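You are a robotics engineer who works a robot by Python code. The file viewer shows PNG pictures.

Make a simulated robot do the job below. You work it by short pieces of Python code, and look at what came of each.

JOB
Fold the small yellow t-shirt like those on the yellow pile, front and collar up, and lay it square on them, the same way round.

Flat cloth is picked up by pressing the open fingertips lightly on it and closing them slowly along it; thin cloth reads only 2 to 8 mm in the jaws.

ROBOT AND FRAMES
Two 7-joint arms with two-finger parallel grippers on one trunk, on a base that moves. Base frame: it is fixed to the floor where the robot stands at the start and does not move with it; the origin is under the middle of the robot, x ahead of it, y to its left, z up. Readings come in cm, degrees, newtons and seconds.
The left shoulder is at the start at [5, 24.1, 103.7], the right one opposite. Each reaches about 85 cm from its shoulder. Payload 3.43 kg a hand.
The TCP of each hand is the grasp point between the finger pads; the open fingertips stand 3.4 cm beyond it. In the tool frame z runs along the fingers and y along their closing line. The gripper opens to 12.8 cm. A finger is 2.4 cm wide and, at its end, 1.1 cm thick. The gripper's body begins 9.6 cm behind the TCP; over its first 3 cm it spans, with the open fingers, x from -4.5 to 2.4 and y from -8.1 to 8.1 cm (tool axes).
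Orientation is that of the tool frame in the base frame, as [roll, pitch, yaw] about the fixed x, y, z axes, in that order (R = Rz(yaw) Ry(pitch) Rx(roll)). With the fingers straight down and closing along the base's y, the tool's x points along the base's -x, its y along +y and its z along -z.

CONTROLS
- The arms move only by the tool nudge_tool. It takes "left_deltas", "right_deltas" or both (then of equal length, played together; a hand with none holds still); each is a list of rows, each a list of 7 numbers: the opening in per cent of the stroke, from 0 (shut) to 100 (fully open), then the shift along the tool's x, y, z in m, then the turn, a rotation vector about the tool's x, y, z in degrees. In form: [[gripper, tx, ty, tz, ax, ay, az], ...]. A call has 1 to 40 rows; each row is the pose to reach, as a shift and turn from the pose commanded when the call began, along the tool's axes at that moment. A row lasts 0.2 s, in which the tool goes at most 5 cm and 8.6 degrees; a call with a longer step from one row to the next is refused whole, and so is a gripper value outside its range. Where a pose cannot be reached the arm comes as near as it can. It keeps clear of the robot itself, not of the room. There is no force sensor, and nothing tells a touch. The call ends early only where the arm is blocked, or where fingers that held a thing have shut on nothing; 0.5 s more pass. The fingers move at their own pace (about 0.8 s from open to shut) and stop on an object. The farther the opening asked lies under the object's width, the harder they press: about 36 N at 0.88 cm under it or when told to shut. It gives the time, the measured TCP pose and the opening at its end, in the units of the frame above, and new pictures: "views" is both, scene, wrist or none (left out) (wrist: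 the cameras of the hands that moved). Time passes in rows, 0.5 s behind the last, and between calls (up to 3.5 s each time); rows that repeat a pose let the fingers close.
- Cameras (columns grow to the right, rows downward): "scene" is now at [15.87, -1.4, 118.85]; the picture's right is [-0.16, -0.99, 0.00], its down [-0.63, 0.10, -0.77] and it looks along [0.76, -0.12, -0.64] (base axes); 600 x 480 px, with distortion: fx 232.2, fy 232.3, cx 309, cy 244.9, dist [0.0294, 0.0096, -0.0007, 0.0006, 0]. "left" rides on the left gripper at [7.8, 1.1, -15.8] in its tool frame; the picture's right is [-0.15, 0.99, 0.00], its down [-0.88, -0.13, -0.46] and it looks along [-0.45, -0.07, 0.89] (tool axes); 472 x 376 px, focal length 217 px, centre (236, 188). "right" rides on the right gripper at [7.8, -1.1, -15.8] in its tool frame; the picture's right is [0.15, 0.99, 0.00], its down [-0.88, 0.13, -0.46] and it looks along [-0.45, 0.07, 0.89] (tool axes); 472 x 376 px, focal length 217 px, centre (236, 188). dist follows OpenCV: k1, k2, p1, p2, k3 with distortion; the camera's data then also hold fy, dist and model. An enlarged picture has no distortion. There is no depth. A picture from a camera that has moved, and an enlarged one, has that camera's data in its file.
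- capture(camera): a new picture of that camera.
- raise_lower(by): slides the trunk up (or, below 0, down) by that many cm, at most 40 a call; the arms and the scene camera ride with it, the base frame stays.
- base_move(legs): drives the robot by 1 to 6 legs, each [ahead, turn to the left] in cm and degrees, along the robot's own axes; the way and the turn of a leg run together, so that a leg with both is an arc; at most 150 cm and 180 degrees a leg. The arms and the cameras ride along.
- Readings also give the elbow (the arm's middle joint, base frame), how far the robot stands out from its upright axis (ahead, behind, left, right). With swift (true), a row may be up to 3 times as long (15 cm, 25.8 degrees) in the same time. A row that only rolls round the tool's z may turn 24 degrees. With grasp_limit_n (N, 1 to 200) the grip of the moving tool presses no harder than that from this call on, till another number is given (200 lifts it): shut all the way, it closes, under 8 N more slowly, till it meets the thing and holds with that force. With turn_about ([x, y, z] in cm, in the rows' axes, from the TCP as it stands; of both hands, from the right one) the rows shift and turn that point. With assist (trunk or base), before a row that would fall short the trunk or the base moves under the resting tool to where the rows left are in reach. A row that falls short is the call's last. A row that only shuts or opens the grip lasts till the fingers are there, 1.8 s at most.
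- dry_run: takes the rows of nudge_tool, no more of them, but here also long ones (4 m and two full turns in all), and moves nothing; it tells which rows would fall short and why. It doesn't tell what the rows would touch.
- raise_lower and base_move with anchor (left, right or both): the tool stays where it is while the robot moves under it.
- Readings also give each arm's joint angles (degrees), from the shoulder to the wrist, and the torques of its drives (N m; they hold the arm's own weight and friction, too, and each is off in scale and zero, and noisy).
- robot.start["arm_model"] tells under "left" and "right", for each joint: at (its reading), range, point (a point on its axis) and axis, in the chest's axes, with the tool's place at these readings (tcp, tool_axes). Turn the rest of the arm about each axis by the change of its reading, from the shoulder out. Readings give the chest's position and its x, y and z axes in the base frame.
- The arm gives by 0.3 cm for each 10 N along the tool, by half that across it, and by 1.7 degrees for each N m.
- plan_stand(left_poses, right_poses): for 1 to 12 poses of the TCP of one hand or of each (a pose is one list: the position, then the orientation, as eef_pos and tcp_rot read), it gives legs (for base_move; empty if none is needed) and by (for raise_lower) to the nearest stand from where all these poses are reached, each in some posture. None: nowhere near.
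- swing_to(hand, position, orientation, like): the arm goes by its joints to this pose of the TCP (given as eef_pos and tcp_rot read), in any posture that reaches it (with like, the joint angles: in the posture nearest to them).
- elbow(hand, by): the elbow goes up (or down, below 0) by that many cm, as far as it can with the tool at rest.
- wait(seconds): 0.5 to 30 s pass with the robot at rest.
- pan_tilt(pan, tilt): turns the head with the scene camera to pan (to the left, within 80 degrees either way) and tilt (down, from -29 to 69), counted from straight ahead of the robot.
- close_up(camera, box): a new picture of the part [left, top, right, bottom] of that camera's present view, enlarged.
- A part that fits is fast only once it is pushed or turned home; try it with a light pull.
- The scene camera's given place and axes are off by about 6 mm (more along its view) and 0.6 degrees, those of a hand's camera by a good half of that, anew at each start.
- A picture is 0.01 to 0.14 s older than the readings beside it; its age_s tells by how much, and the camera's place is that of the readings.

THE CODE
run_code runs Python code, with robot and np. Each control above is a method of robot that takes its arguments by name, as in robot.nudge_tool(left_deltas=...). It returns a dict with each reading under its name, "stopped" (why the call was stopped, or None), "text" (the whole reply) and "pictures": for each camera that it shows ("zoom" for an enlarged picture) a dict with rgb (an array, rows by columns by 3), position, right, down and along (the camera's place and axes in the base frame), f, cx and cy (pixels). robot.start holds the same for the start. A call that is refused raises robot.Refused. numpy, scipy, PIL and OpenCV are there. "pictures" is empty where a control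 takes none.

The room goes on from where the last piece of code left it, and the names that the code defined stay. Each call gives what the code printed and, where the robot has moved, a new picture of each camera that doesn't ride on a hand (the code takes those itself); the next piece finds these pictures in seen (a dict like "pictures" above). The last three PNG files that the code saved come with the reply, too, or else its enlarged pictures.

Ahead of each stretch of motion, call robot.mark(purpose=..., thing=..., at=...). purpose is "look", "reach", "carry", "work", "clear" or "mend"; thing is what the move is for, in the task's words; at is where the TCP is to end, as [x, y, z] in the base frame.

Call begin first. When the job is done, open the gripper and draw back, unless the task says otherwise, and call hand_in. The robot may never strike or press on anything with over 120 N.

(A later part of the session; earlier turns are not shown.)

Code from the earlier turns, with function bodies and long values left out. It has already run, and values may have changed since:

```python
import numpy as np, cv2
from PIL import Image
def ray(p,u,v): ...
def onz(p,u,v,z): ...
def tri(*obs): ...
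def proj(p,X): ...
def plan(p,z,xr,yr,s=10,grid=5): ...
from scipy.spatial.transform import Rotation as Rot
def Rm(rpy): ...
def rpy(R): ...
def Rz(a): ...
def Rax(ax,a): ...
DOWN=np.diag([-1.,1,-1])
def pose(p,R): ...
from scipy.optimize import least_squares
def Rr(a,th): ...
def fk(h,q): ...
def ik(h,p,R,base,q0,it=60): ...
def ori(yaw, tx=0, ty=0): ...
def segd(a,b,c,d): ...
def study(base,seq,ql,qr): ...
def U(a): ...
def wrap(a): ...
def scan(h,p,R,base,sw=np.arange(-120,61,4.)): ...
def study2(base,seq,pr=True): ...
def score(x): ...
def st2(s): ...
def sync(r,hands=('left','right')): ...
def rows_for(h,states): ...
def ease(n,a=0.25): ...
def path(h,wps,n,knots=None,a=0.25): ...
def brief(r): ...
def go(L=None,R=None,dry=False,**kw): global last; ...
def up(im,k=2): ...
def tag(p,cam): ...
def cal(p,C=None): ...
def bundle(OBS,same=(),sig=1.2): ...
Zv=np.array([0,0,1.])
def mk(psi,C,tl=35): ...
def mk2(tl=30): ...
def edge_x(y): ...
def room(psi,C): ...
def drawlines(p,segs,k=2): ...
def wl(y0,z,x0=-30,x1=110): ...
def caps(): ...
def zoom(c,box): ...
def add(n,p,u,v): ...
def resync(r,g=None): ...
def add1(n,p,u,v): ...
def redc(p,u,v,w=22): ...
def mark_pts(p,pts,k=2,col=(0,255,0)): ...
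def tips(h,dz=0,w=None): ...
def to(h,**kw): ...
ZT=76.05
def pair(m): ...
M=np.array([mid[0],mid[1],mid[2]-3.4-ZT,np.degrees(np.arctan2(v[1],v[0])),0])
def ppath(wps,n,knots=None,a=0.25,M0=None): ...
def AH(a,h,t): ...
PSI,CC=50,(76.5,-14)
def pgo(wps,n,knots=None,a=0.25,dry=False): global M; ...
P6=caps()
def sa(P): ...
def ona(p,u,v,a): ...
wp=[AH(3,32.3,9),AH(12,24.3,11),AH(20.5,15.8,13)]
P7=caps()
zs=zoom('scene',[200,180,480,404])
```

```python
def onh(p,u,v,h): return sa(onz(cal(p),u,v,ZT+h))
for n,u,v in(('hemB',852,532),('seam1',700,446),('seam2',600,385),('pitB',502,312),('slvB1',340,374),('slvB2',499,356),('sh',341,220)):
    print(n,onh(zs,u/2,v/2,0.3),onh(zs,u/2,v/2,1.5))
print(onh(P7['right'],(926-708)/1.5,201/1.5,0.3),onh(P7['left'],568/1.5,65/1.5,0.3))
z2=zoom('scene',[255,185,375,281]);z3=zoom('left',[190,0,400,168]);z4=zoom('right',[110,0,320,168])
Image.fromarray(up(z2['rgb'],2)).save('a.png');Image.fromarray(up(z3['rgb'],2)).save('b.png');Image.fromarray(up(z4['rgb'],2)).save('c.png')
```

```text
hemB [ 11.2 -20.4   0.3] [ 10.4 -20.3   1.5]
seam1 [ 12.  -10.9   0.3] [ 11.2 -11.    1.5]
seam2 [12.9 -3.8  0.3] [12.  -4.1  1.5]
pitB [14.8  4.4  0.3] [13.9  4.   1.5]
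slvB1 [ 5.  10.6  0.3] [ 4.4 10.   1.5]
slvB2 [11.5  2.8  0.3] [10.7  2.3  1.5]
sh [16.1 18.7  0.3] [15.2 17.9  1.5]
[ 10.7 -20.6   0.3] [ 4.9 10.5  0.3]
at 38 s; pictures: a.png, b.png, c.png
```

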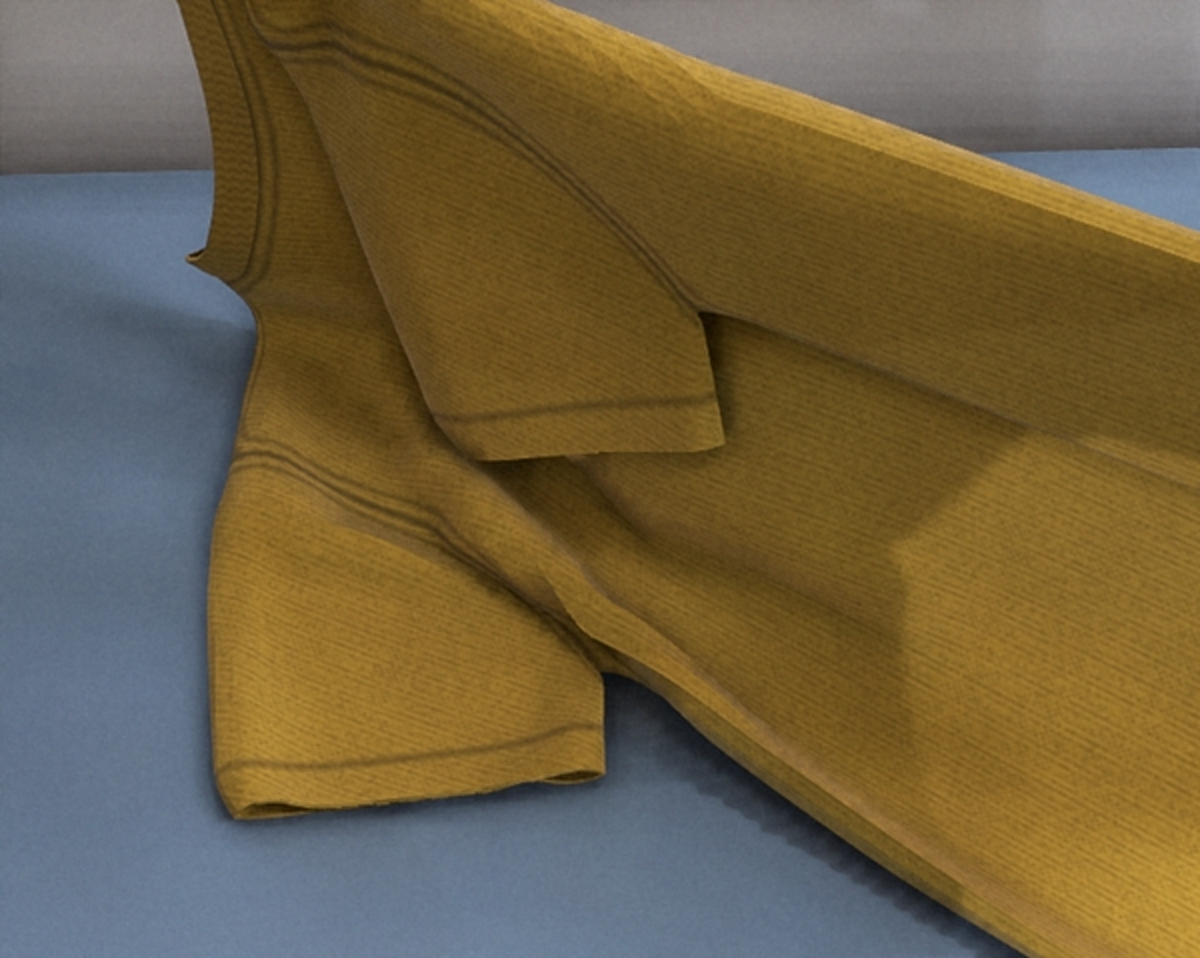

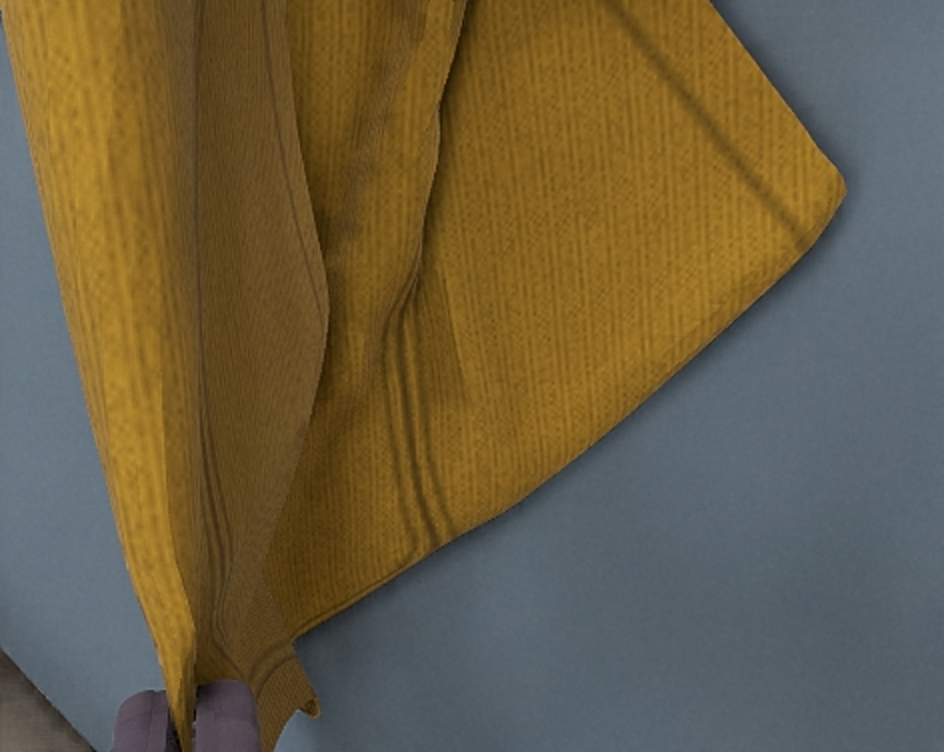

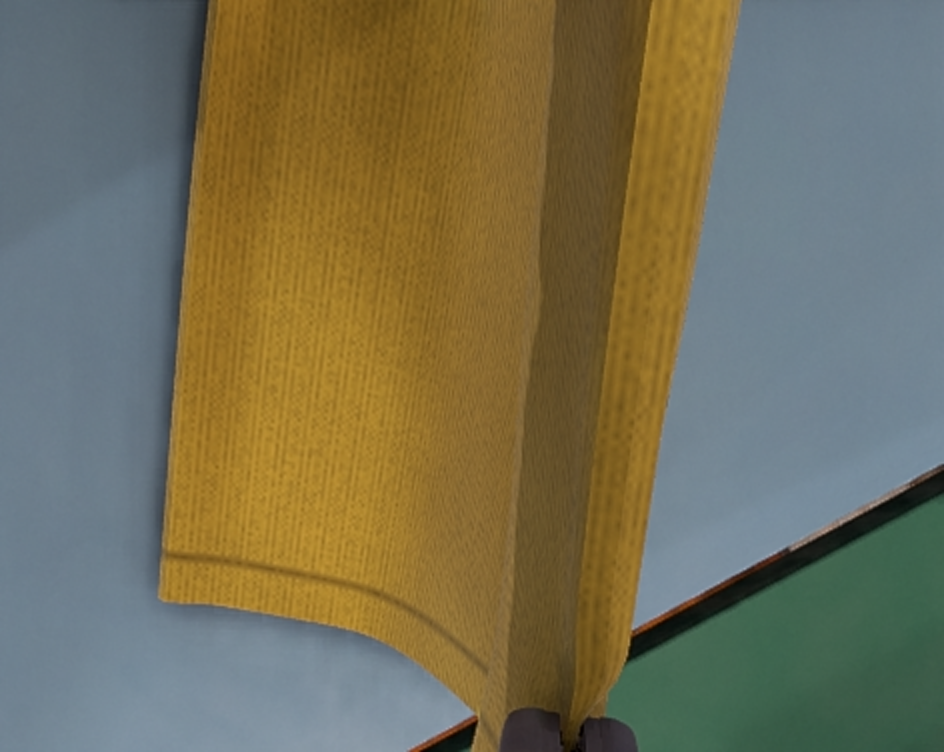

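```python
wp=[AH(27.5,15.3,25)]
r_=pgo(wp,8,dry=True)
if 'every row' in r_['text']:
    robot.mark(purpose='work',thing='fold the small yellow t-shirt: draw its far side flat',at=[float(v) for v in pair(wp[-1])[0][:3]])
    r=pgo(wp,8)
    P8=caps()
    zs=zoom('scene',[240,170,450,338])
    Image.fromarray(up(np.hstack([P8['left']['rgb'],P8['right']['rgb']]),1.5)).save('a.png');Image.fromarray(up(zs['rgb'],2)).save('b.png')
```

```text
every row is in reach
t 39.8 stopped None
left [101.8, -10.66, 94.47] [-154.9, 0.1, -130.1] w 0.36 q [98.0, 11.9, -114.6, 36.5, 112.9, -58.0, 90.4] el [70.2, 13.7, 118.7] tq [20.19, 0.78, 3.83, -2.55, -0.02, 0.54, 0.03]
right [77.47, -39.81, 94.58] [154.8, 0.3, 50.1] w 0.32 q [101.6, 32.2, -105.3, 89.3, -105.2, 76.4, -9.1] el [44.7, -49.2, 120.2] tq [14.34, 0.04, 6.14, -1.68, -0.4, 0.0, 0.03]
chest [27.23, -1.94, 115.23] base [27.45, -1.77, -19.1]
at 41 s; pictures: scene, a.png, b.png
```

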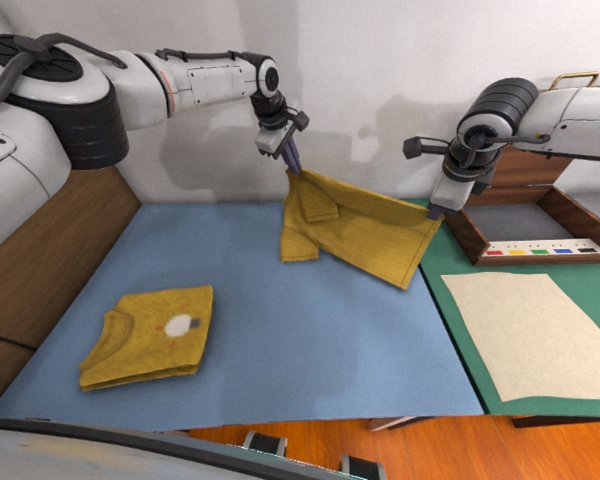

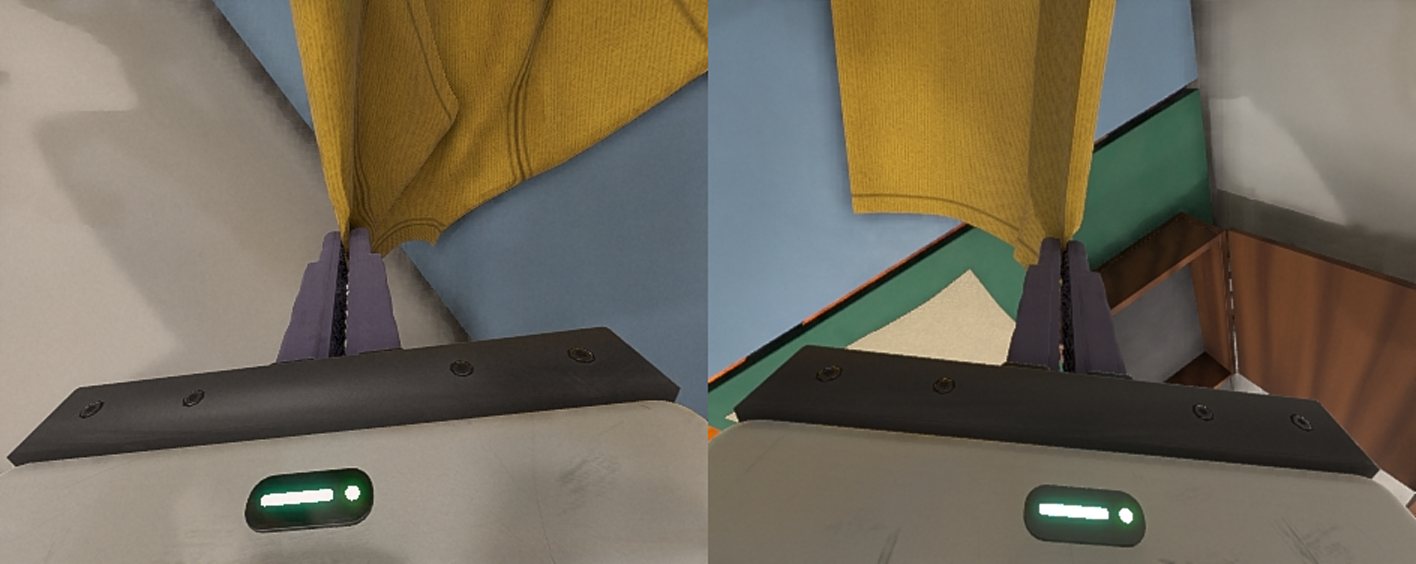

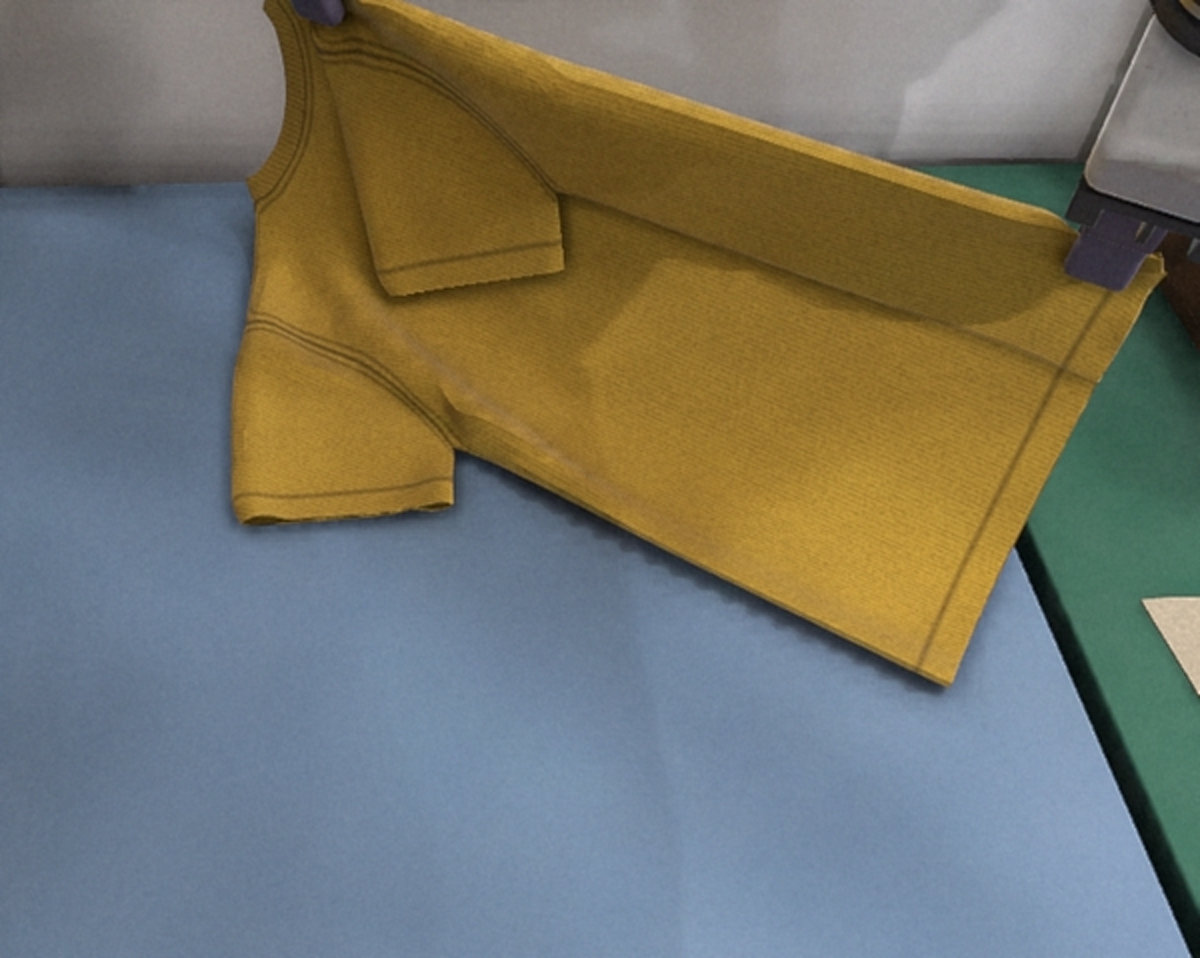

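```python
for n,u,v in(('hemB',950,686),('seam1',750,592),('seam2',600,516),('pitB',456,449),('slvB1',241,523),('slvB2',453,505),('sh',246,322)):
    print(n,onh(zs,u/2,v/2,0.3),onh(zs,u/2,v/2,1.5))
print(onh(P8['right'],(853-708)/1.5,212/1.5,0.3))
print(sa(tri((cal(zs),950/2,686/2),(cal(P8['right']),(853-708)/1.5,212/1.5))[0]))
print('slvA tip',tri((cal(zs),391/2,295/2),(cal(P8['left']),458/1.5,100/1.5)),sa(tri((cal(zs),391/2,295/2),(cal(P8['left']),458/1.5,100/1.5))[0]))
print('collar peak',sa(tri((cal(zs),248/2,181/2),(cal(P8['left']),435/1.5,246/1.5))[0]))
print('sh',sa(tri((cal(zs),246/2,322/2),(cal(P8['left']),524/1.5,180/1.5))[0]))
print('edge',onh(zs,1016/2,548/2,0),onh(zs,1190/2,950/2,0))
```

```text
hemB [ 15.9 -21.1   0.3] [ 15.  -20.9   1.5]
seam1 [ 16.  -11.7   0.3] [ 15.1 -11.8   1.5]
seam2 [16.4 -3.7  0.3] [15.5 -4.   1.5]
pitB [16.5  4.4  0.3] [15.5  3.9  1.5]
slvB1 [ 6.9 11.   0.3] [ 6.2 10.3  1.5]
slvB2 [13.2  2.7  0.3] [12.4  2.3  1.5]
sh [18.4 18.9  0.3] [17.5 18.1  1.5]
[ 15.2 -21.2   0.3]
[ 15.3 -21.    1.2]
slvA tip (array([ 94.96, -13.99,  78.33]), [0.3, 0.3]) [22.9 11.9  2.3]
collar peak [24.9 23.2  4. ]
sh [17.9 18.4  1. ]
edge [ 25.4 -21.7   0. ] [  9.4 -32.4   0. ]
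at 41 s; pictures: none, as the robot has not moved
```

```python
wp=[AH(23,15.7,24),AH(15,9.3,29),AH(7.4,2.4,35)]
r_=pgo(wp,20,knots=[0,0.19,0.6,1],a=0.2,dry=True)
if 'every row' in r_['text']:
    robot.mark(purpose='work',thing='fold the small yellow t-shirt: lay the front over its sides',at=[float(v) for v in pair(wp[-1])[0][:3]])
    r=pgo(wp,20,knots=[0,0.19,0.6,1],a=0.2)
    P9=caps()
    zs=zoom('scene',[220,180,450,364])
    Image.fromarray(up(np.hstack([P9['left']['rgb'],P9['right']['rgb']]),1.5)).save('a.png');Image.fromarray(up(zs['rgb'],2)).save('b.png')
```

```text
every row is in reach
t 44.9 stopped None
left [86.01, 2.55, 81.3] [-145.0, 0.0, -130.1] w 0.36 q [91.0, 55.0, -119.0, 107.0, 50.4, -36.6, 143.7] el [65.9, 36.1, 114.6] tq [12.57, 0.52, 6.23, -0.04, -0.2, 0.46, -0.02]
right [61.7, -26.71, 81.33] [145.2, 0.0, 50.1] w 0.32 q [88.1, 21.8, -119.5, 124.5, -136.4, 90.0, 43.9] el [48.7, -45.3, 113.2] tq [10.45, 1.16, 4.92, 1.15, -0.35, 0.44, -0.02]
chest [27.24, -1.95, 115.2] base [27.45, -1.77, -19.1]
at 45 s; pictures: scene, a.png, b.png
```

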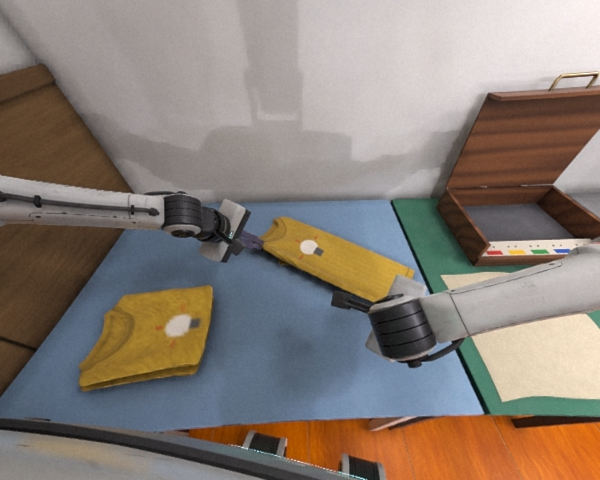

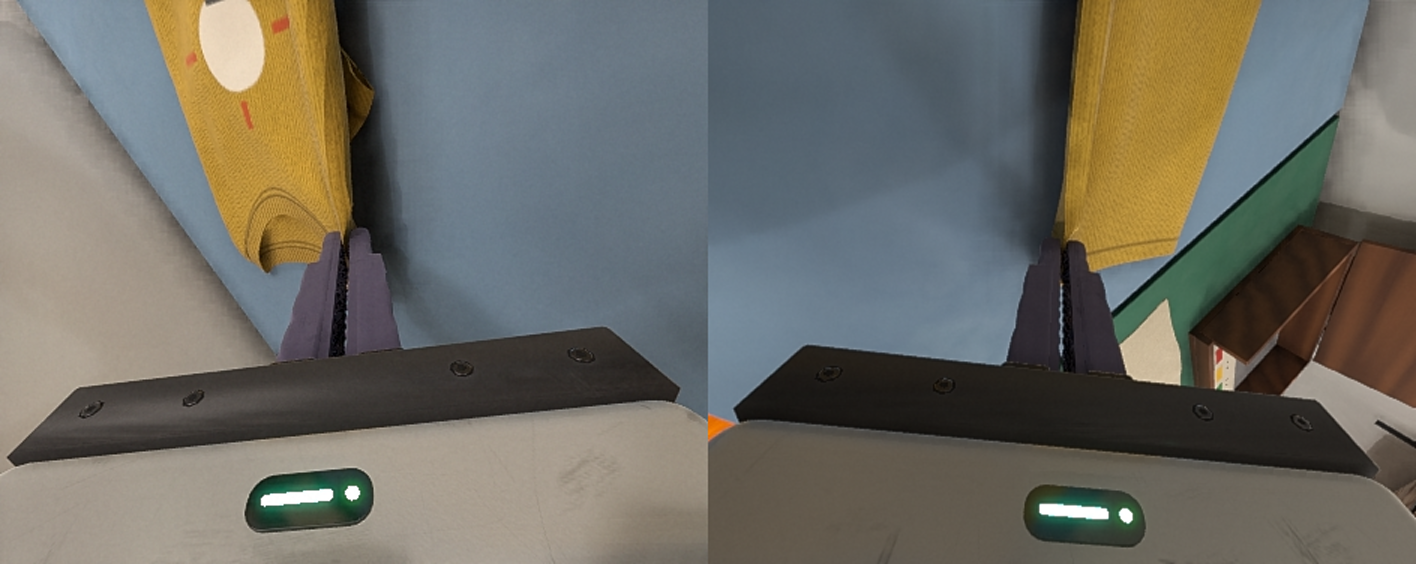

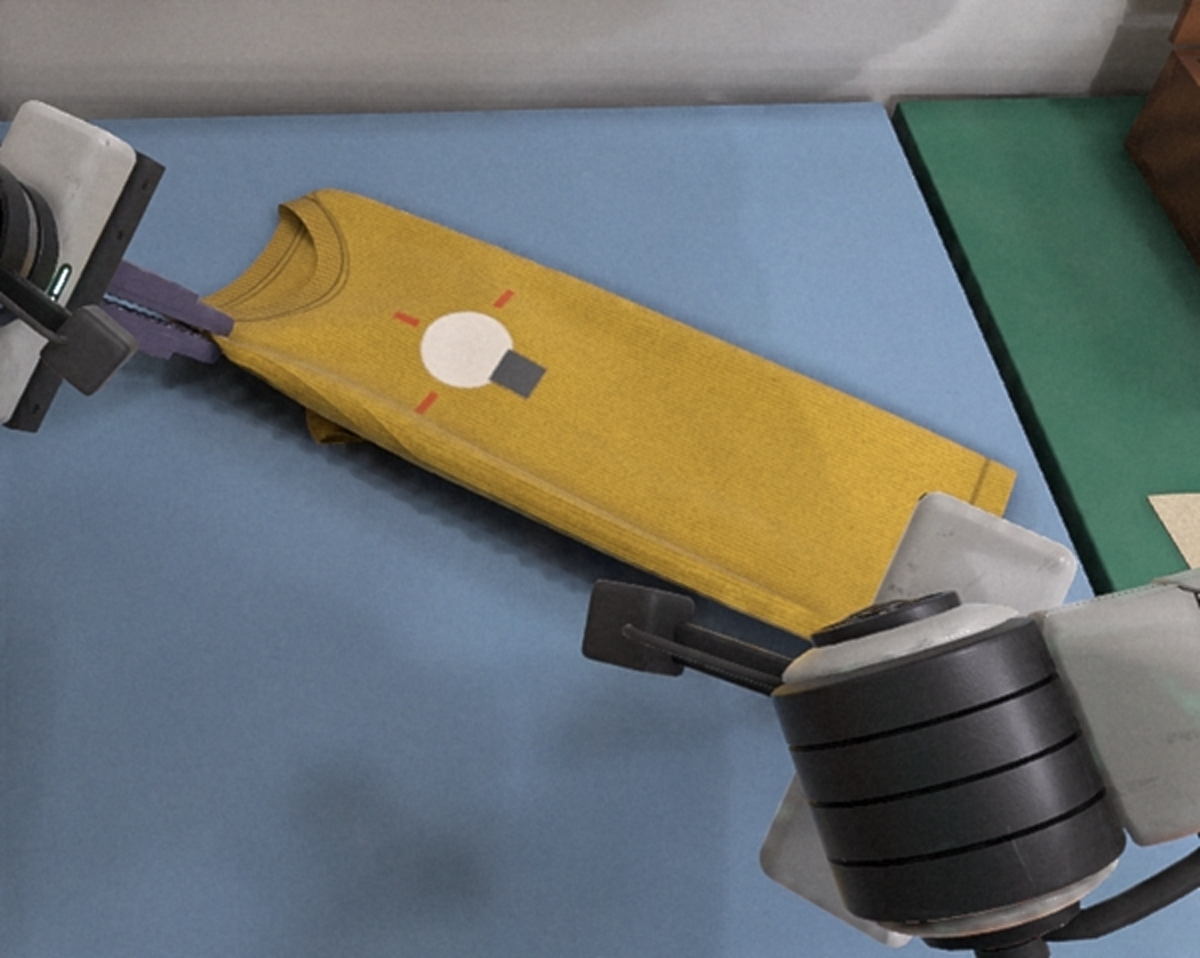

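```python
for n,u,v in(('hemBc',1017,473),('B1',800,374),('B2',600,290),('B3',450,229),('shB',335,189),('bulb',466,349),('mB',504,298),('mA',426,403),('slvB',316,441),('A1',500,502),('A2',700,595),('peak',279,206)):
    print(n,onh(zs,u/2,v/2,0.5),onh(zs,u/2,v/2,1.5),onh(zs,u/2,v/2,2.5))
for n,u,v,u2,v2 in(('mB',504,298,191,60),('mA',426,403,281,25),('mT',407,319,247,115),('bulb',466,349,232,42)):
    t=tri((cal(zs),u/2,v/2),(cal(P9['left']),u2/1.5,v2/1.5));print(n,sa(t[0]),t[1])
t=tri((cal(zs),1017/2,473/2),(cal(P9['right']),(1174-708)/1.5,253/1.5));print(sa(t[0]),t[1])
z3=zoom('left',[110,0,340,190]);z4=zoom('right',[150,40,340,200]);z5=zoom('scene',[240,205,340,285])
Image.fromarray(up(z3['rgb'],2)).save('a.png');Image.fromarray(up(z4['rgb'],2)).save('b.png');Image.fromarray(up(z5['rgb'],2)).save('c.png')
```

```text
hemBc [ 23.  -21.3   0.5] [ 22.1 -21.2   1.5] [ 21.2 -21.1   2.5]
B1 [23.4 -9.4  0.5] [22.5 -9.5  1.5] [21.6 -9.6  2.5]
B2 [23.3  2.9  0.5] [22.4  2.6  1.5] [21.5  2.2  2.5]
B3 [23.1 13.1  0.5] [22.2 12.6  1.5] [21.3 12.   2.5]
shB [22.4 21.2  0.5] [21.5 20.5  1.5] [20.7 19.8  2.5]
bulb [15.3  7.2  0.5] [14.6  6.8  1.5] [13.8  6.3  2.5]
mB [19.8  7.4  0.5] [19.   7.   1.5] [18.2  6.5  2.5]
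mA [10.9  7.1  0.5] [10.3  6.6  1.5] [9.6 6.2 2.5]
slvB [ 5.8 10.6  0.5] [ 5.2 10.1  1.5] [4.7 9.6 2.5]
A1 [7.5 0.5 0.5] [6.9 0.2 1.5] [ 6.3 -0.2  2.5]
A2 [  7.9 -10.3   0.5] [  7.3 -10.4   1.5] [  6.7 -10.5   2.5]
peak [19.3 23.3  0.5] [18.5 22.5  1.5] [17.7 21.8  2.5]
mB [18.4  6.6  2.2] [0.01, 0.01]
mA [10.3  6.6  1.6] [0.05, 0.05]
mT [14.2 10.4  2.2] [0.01, 0.01]
bulb [14.2  6.6  2. ] [0.03, 0.03]
[ 22.5 -21.3   1. ] [0.01, 0.01]
at 45 s; pictures: a.png, b.png, c.png
```

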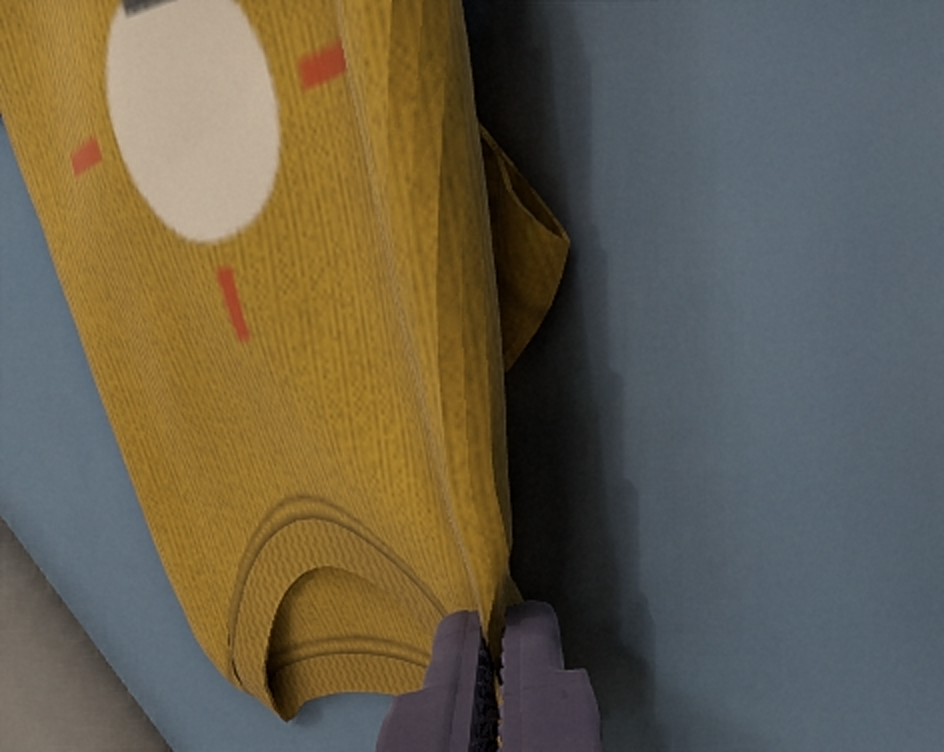

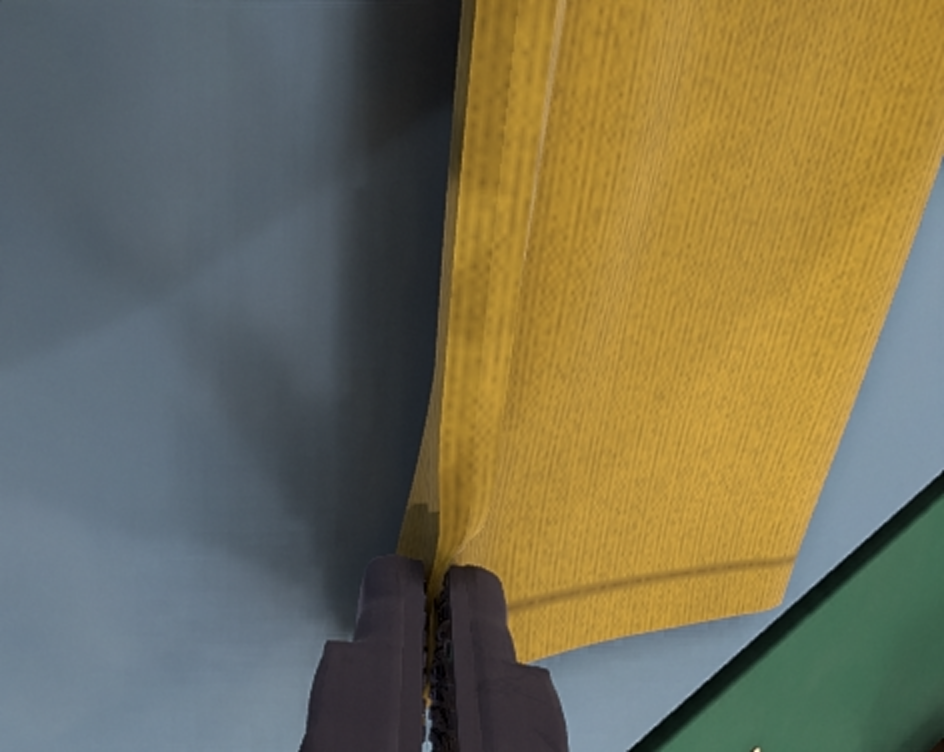

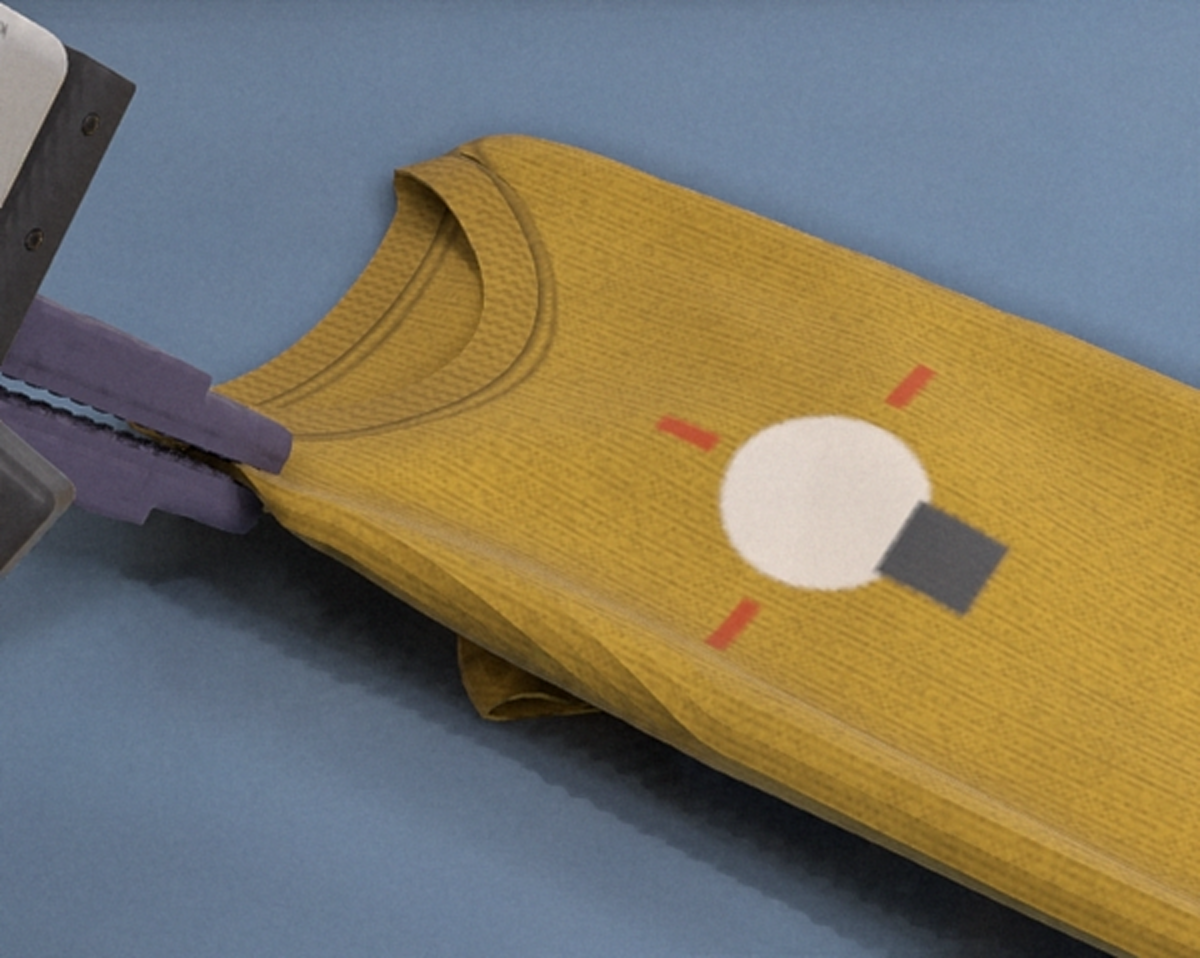

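```python
def tipstate(T,yaw,tx,ty,g):
    R=ori(yaw,tx,ty);return np.r_[np.array(T,float)-3.4*R[:,2],yaw,tx,ty,g]
def W(a,al,h): return np.array([CC[0],CC[1],ZT])+(a-8.75)*U(PSI-90)+al*U(PSI)+h*Zv
def pr2(m,lean=9,hs=6.9,g=0):
    # m: tip midpoint x,y,z, collar direction psi, tilt toward the collar
    T=np.array(m[:3],float);d=U(m[3]-90);out=[]
    for sg in(-1,1):
        R=Rz(m[3]-90)@Rax([1,0,0],m[4])@Rax([0,1,0],sg*lean)@(DOWN if sg<0 else Rz(180)@DOWN)
        yaw=m[3]-90-(0 if sg<0 else 180)
        x=least_squares(lambda x:Rot.from_matrix(ori(*x).T@R).as_rotvec(),[yaw,-sg*m[4],lean]).x
        out.append(tipstate(T+sg*hs*d,*x,g))
    return out
def sq(n,m,**k):
    l,r_=pr2(m,**k);return (n,*st2(l),*st2(r_))
Cg=W(13.2,0,0.3);print(Cg,pr2([*Cg,PSI,0]))
for h2 in(-8,-4,0,4):
    print(h2);study2((27.25,-1.95,h2,115.2),[sq('grip',[*Cg,PSI,0]),sq('up',[*(Cg+26*Zv),PSI,15])])
for h3 in(18,24,30):
    print(h3);study2((27.25,-1.95,h3,115.2),[sq('over',[66.3,36,101,90,25]),sq('end',[66.3,14,82,90,35])])
```

```text
[ 79.90889777 -16.86040486  76.35      ] [array([ 74.21574956, -12.08328629,  79.70814036, -40.        ,
         0.        ,   9.        ,   0.        ]), array([  85.60204599,  -21.63752343,   79.70814036, -220.        ,
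          0.        ,    9.        ,    0.        ])]
-8
grip   | D49 m31 n23 [ 72   8 -89  81  67 -79  42] [ 65.  20. 106.] | D61 m16 n21 [  74   -2  -63   18 -114   89   50] [ 59. -28. 108.]
up     | D50 m22 n23 [115  -1 -97  79  99 -92  45] [ 63.  15. 128.] | D57 m31 n22 [ 112   19 -112   51  -49   84   60] [ 55. -38. 126.]
-4
grip   | D50 m26 n23 [ 73   3 -90  76  68 -78  39] [ 63.  19. 106.] | D59 m34 n21 [  82   11 -101   36  -76   80   59] [ 61. -33. 110.]
up     | D51 m17 n22 [110  -6 -90  74  93 -97  42] [ 62.  15. 126.] | D55 m33 n21 [ 115   26 -114   59  -50   82   62] [ 56. -40. 127.]
0
grip   | D52 m20 n23 [ 73  -3 -91  71  69 -78  36] [ 62.  19. 106.] | D58 m38 n21 [  84   20 -105   47  -74   77   64] [ 62. -35. 111.]
up     | D52 m12 n20 [110 -11 -89  69  92 -96  38] [ 60.  14. 125.] | D53 m33 n20 [ 116   34 -113   66  -53   82   66] [ 57. -42. 126.]
4
grip   | D53 m14 n20 [ 73  -9 -91  66  70 -77  32] [ 60.  18. 106.] | D56 m39 n21 [  84   29 -105   55  -75   76   68] [ 63. -37. 112.]
up     | D54 m7 n17 [110 -16 -89  64  92 -96  35] [ 59.  14. 125.] | D52 m33 n19 [ 117   41 -111   72  -57   82   69] [ 57. -43. 126.]
18
over   | D32 m20 n12 [ 130   44 -114  124   94  -94   53] [ 36.  47. 130.] | OUT OF REACH
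end    | D40 m14 n11 [  96   -9 -116  105   83  -98   93] [ 55.  25. 118.] | D45 m52 n20 [ 63  32 -73  92 -93  62  67] [ 67. -30. 103.]
24
over   | D35 m26 n15 [ 132   34 -118  118   97  -87   49] [ 34.  45. 132.] | D60 m11 n24 [101 -12 -91  33 -64  78  66] [ 65.  -2. 121.]
end    | D42 m11 n8 [  90  -12 -111  100   76 -104   87] [ 53.  27. 114.] | D43 m46 n19 [  52   37  -59   98 -100   68   69] [ 68. -30. 100.]
30
over   | D37 m30 n17 [ 131   26 -117  113   98  -83   46] [ 33.  43. 133.] | D57 m24 n24 [102   1 -92  49 -66  74  75] [ 69.  -4. 121.]
end    | D44 m7 n6 [  87  -16 -109   96   72 -106   81] [ 50.  27. 113.] | D40 m39 n18 [  41   43  -47  105 -103   72   71] [ 68. -29.  98.]
at 45 s; pictures: none, as the robot has not moved
```

```python
wp=[AH(5.6,1.7,39)]
L1,R1,S1_=ppath(wp,4,a=0.4)
def wg(s,g): s=s.copy();s[6]=g;return s
L1=L1+[wg(L1[-1],1.8)];R1=R1+[wg(R1[-1],1.8)]
go(L1,R1,dry=True)
robot.mark(purpose='work',thing='fold the small yellow t-shirt: set the near fold down',at=[float(v) for v in L1[-1][:3]])
r=go(L1,R1);M=S1_[-1]
b1=pair(AH(2.4,4.2,39));b2=pair(AH(1,9,30))
hl,hr=pr2([*(Cg+12*Zv),PSI,0],g=6.5)
hr=hr+np.r_[-5.5,-3,0,0,0,0,0]
Lp=path('left',[wg(b1[0],2.0),wg(b2[0],3.5)+np.r_[0,0,0,-8,0,0,0],hl],24,knots=[0,0.12,0.3,1],a=0.2)
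Rp=path('right',[wg(b1[1],2.0),wg(b2[1],3.5)+np.r_[0,0,0,-8,0,0,0],hr],24,knots=[0,0.12,0.3,1],a=0.2)
print(hl,hr)
r_=go(Lp,Rp,dry=True)
P10=caps()
Image.fromarray(up(np.hstack([P10['left']['rgb'],P10['right']['rgb']]),1.5)).save('a.png')
```

```text
every row is in reach
t 46.5 stopped None
left [84.48, 3.85, 80.47] [-140.9, 0.0, -130.1] w 1.77 q [85.5, 60.2, -116.7, 111.7, 37.1, -35.1, 150.9] el [64.2, 38.4, 113.0] tq [11.11, 1.2, 6.42, 1.08, -0.38, 0.38, 0.05]
right [60.15, -25.41, 80.56] [141.0, 0.2, 50.2] w 1.82 q [85.0, 17.0, -121.8, 125.8, -140.7, 96.5, 50.2] el [50.0, -43.1, 111.5] tq [10.36, 0.6, 4.48, 1.27, -0.34, 0.55, 0.04]
chest [27.23, -1.94, 115.19] base [27.45, -1.77, -19.1]
[ 74.21574956 -12.08328629  91.70814036 -40.           0.
   9.           6.5       ] [  80.10204599  -24.63752343   91.70814036 -220.            0.
    9.            6.5       ]
every row is in reach
at 47 s; pictures: scene, a.png
```

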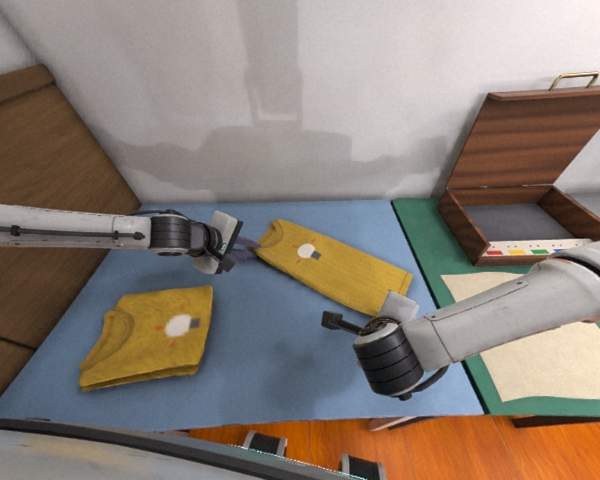

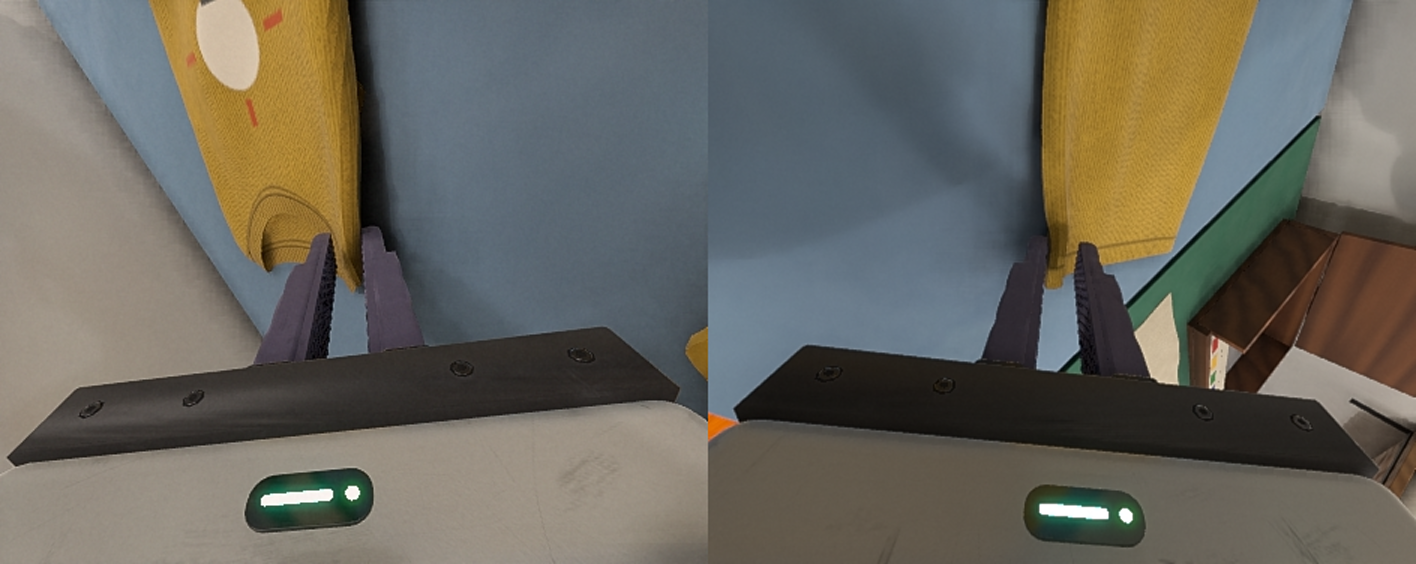

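```python
b1=pair(AH(2.6,4.0,31));b2=pair(AH(1.8,9,20))
Lp=path('left',[wg(b1[0],2.0),wg(b2[0],3.5)+np.r_[0,0,0,-8,0,0,0],hl],24,knots=[0,0.12,0.3,1],a=0.2)
Rp=path('right',[wg(b1[1],2.0),wg(b2[1],3.5)+np.r_[0,0,0,-8,0,0,0],hr],24,knots=[0,0.12,0.3,1],a=0.2)
r_=go(Lp,Rp,dry=True)
if 'every row' in r_['text']:
    robot.mark(purpose='reach',thing='the middle of the small yellow t-shirt',at=[float(v) for v in hl[:3]])
    r=go(Lp,Rp)
    P11=caps()
    Image.fromarray(up(np.hstack([P11['left']['rgb'],P11['right']['rgb']]),1.5)).save('a.png');Image.fromarray(up(P11['scene']['rgb'],2)).save('b.png')
```

```text
every row is in reach
t 51.8 stopped None
left [74.2, -12.1, 91.79] [179.9, 8.7, 140.2] w 6.48 q [106.3, 21.7, -110.3, 98.2, 96.2, -69.0, 53.3] el [69.9, 19.2, 122.8] tq [14.85, 0.46, 6.49, -1.64, -0.05, 0.08, 0.05]
right [80.13, -24.5, 91.82] [180.0, 9.0, -39.8] w 6.33 q [89.3, 0.7, -88.0, 38.9, -84.2, 95.3, 59.5] el [54.0, -34.9, 114.8] tq [16.52, 1.09, 3.65, 0.1, 0.18, -0.04, 0.08]
chest [27.23, -1.95, 115.16] base [27.45, -1.77, -19.1]
at 52 s; pictures: scene, a.png, b.png
```

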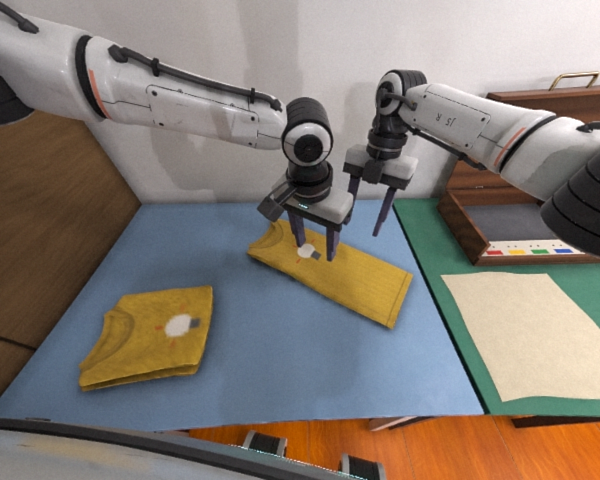

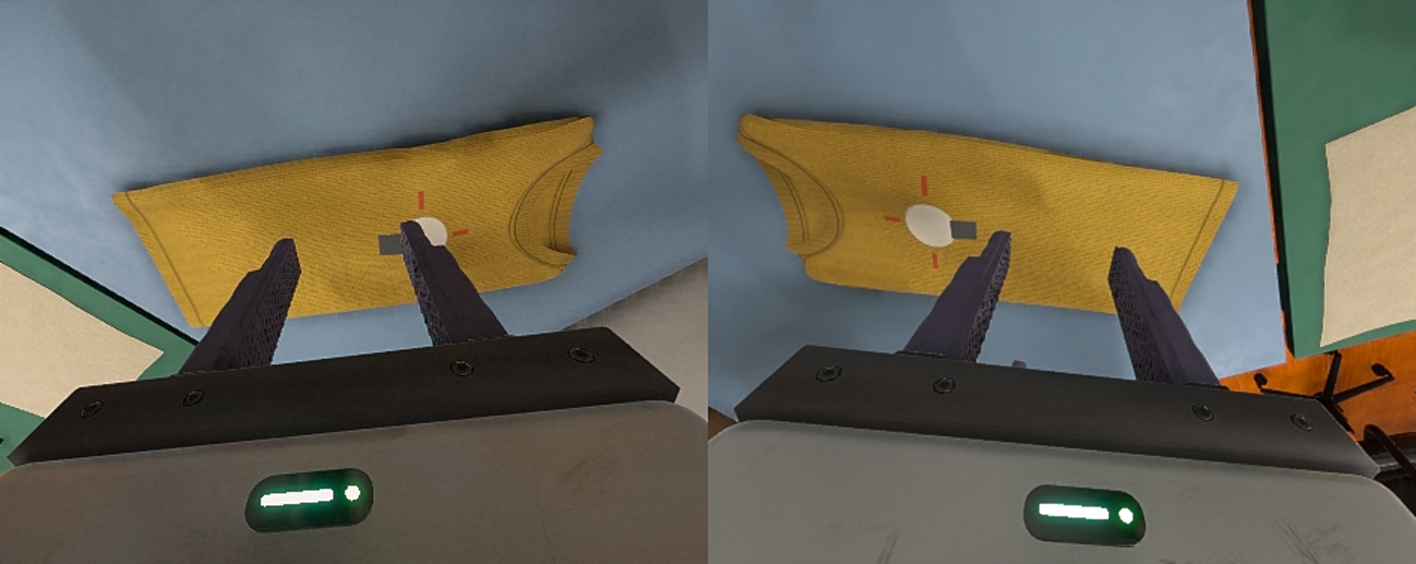

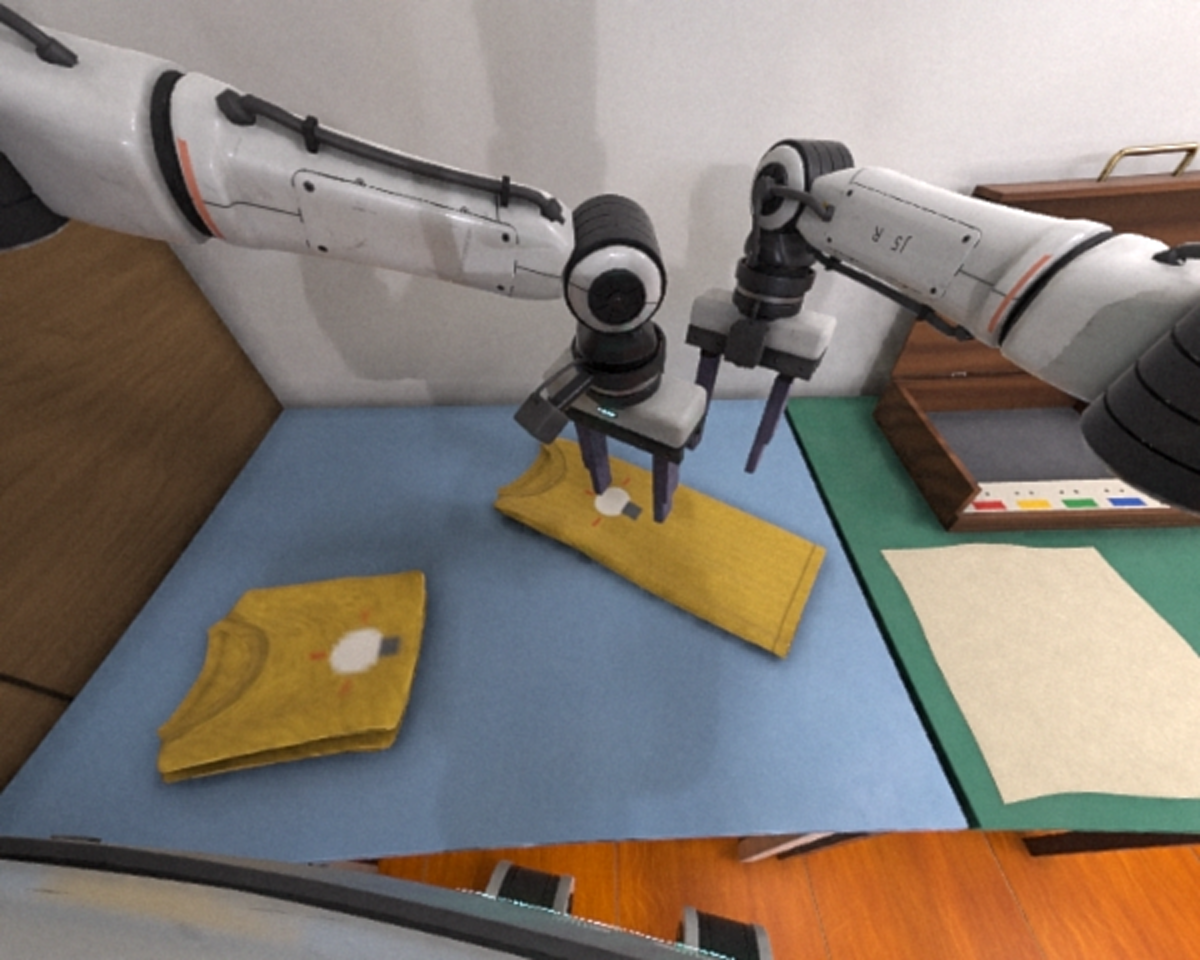

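```python
def plan2(p,h,ar,lr,s=20):
    As=np.arange(ar[1],ar[0],-1/s);Ls=np.arange(lr[1],lr[0],-1/s);A_,L_=np.meshgrid(As,Ls,indexing='ij')
    P=np.array([CC[0],CC[1],ZT+h])+(A_.ravel()[:,None]-8.75)*U(PSI-90)+L_.ravel()[:,None]*U(PSI)
    uv=proj(cal(p),P).reshape(A_.shape+(2,)).astype(np.float32);im=cv2.remap(np.ascontiguousarray(p['rgb']),uv[...,0],uv[...,1],cv2.INTER_CUBIC);ov=im.copy()
    for a in range(0,31,5):
        r_=int((ar[1]-a)*s);cv2.line(ov,(0,r_),(im.shape[1],r_),(255,255,255),1)
        for I in(im,ov):cv2.putText(I,str(a),(2,r_-2),0,0.45,(255,0,0),1)
    for l in range(-25,26,5):
        c=int((lr[1]-l)*s);cv2.line(ov,(c,0),(c,im.shape[0]),(255,255,255),1)
        for I in(im,ov):cv2.putText(I,str(l),(c+2,12),0,0.45,(255,0,0),1)
    return cv2.addWeighted(im,.7,ov,.3,0)
zl=zoom('left',[60,20,420,250]);zr=zoom('right',[10,20,370,250]);zs=zoom('scene',[235,200,425,352])
Image.fromarray(np.vstack([plan2(zl,1.2,(0,27),(-26,27)),plan2(zr,1.2,(0,27),(-26,27))])).save('a.png')
Image.fromarray(plan2(zs,1.2,(0,27),(-26,27))).save('b.png')
for n,a,b in(('mA',(421,201),(935,261)),('mB',None,None),('mT',(460,232),(892,218))):
    if a: t=tri((cal(P11['left']),a[0]/1.5,a[1]/1.5),(cal(P11['right']),(b[0]-708)/1.5,b[1]/1.5));print(n,sa(t[0]),t[1])
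zpp=zoom('scene',[70,270,230,398])
c=redc(P6['left'],525/1.5,163/1.5,5);print(c)
Image.fromarray(np.hstack([plan(cal(zpp),79.6,(52,80),(7,38),s=20),plan(cal(P6['left']),79.6,(52,80),(7,38),s=20)])).save('c.png')
```

```text
mA [8.6 6.5 1.5] [0.08, 0.08]
mT [12.7 10.4  1. ] [0.1, 0.1]
(np.float64(353.0), np.float64(108.5))
at 52 s; pictures: a.png, b.png, c.png
```

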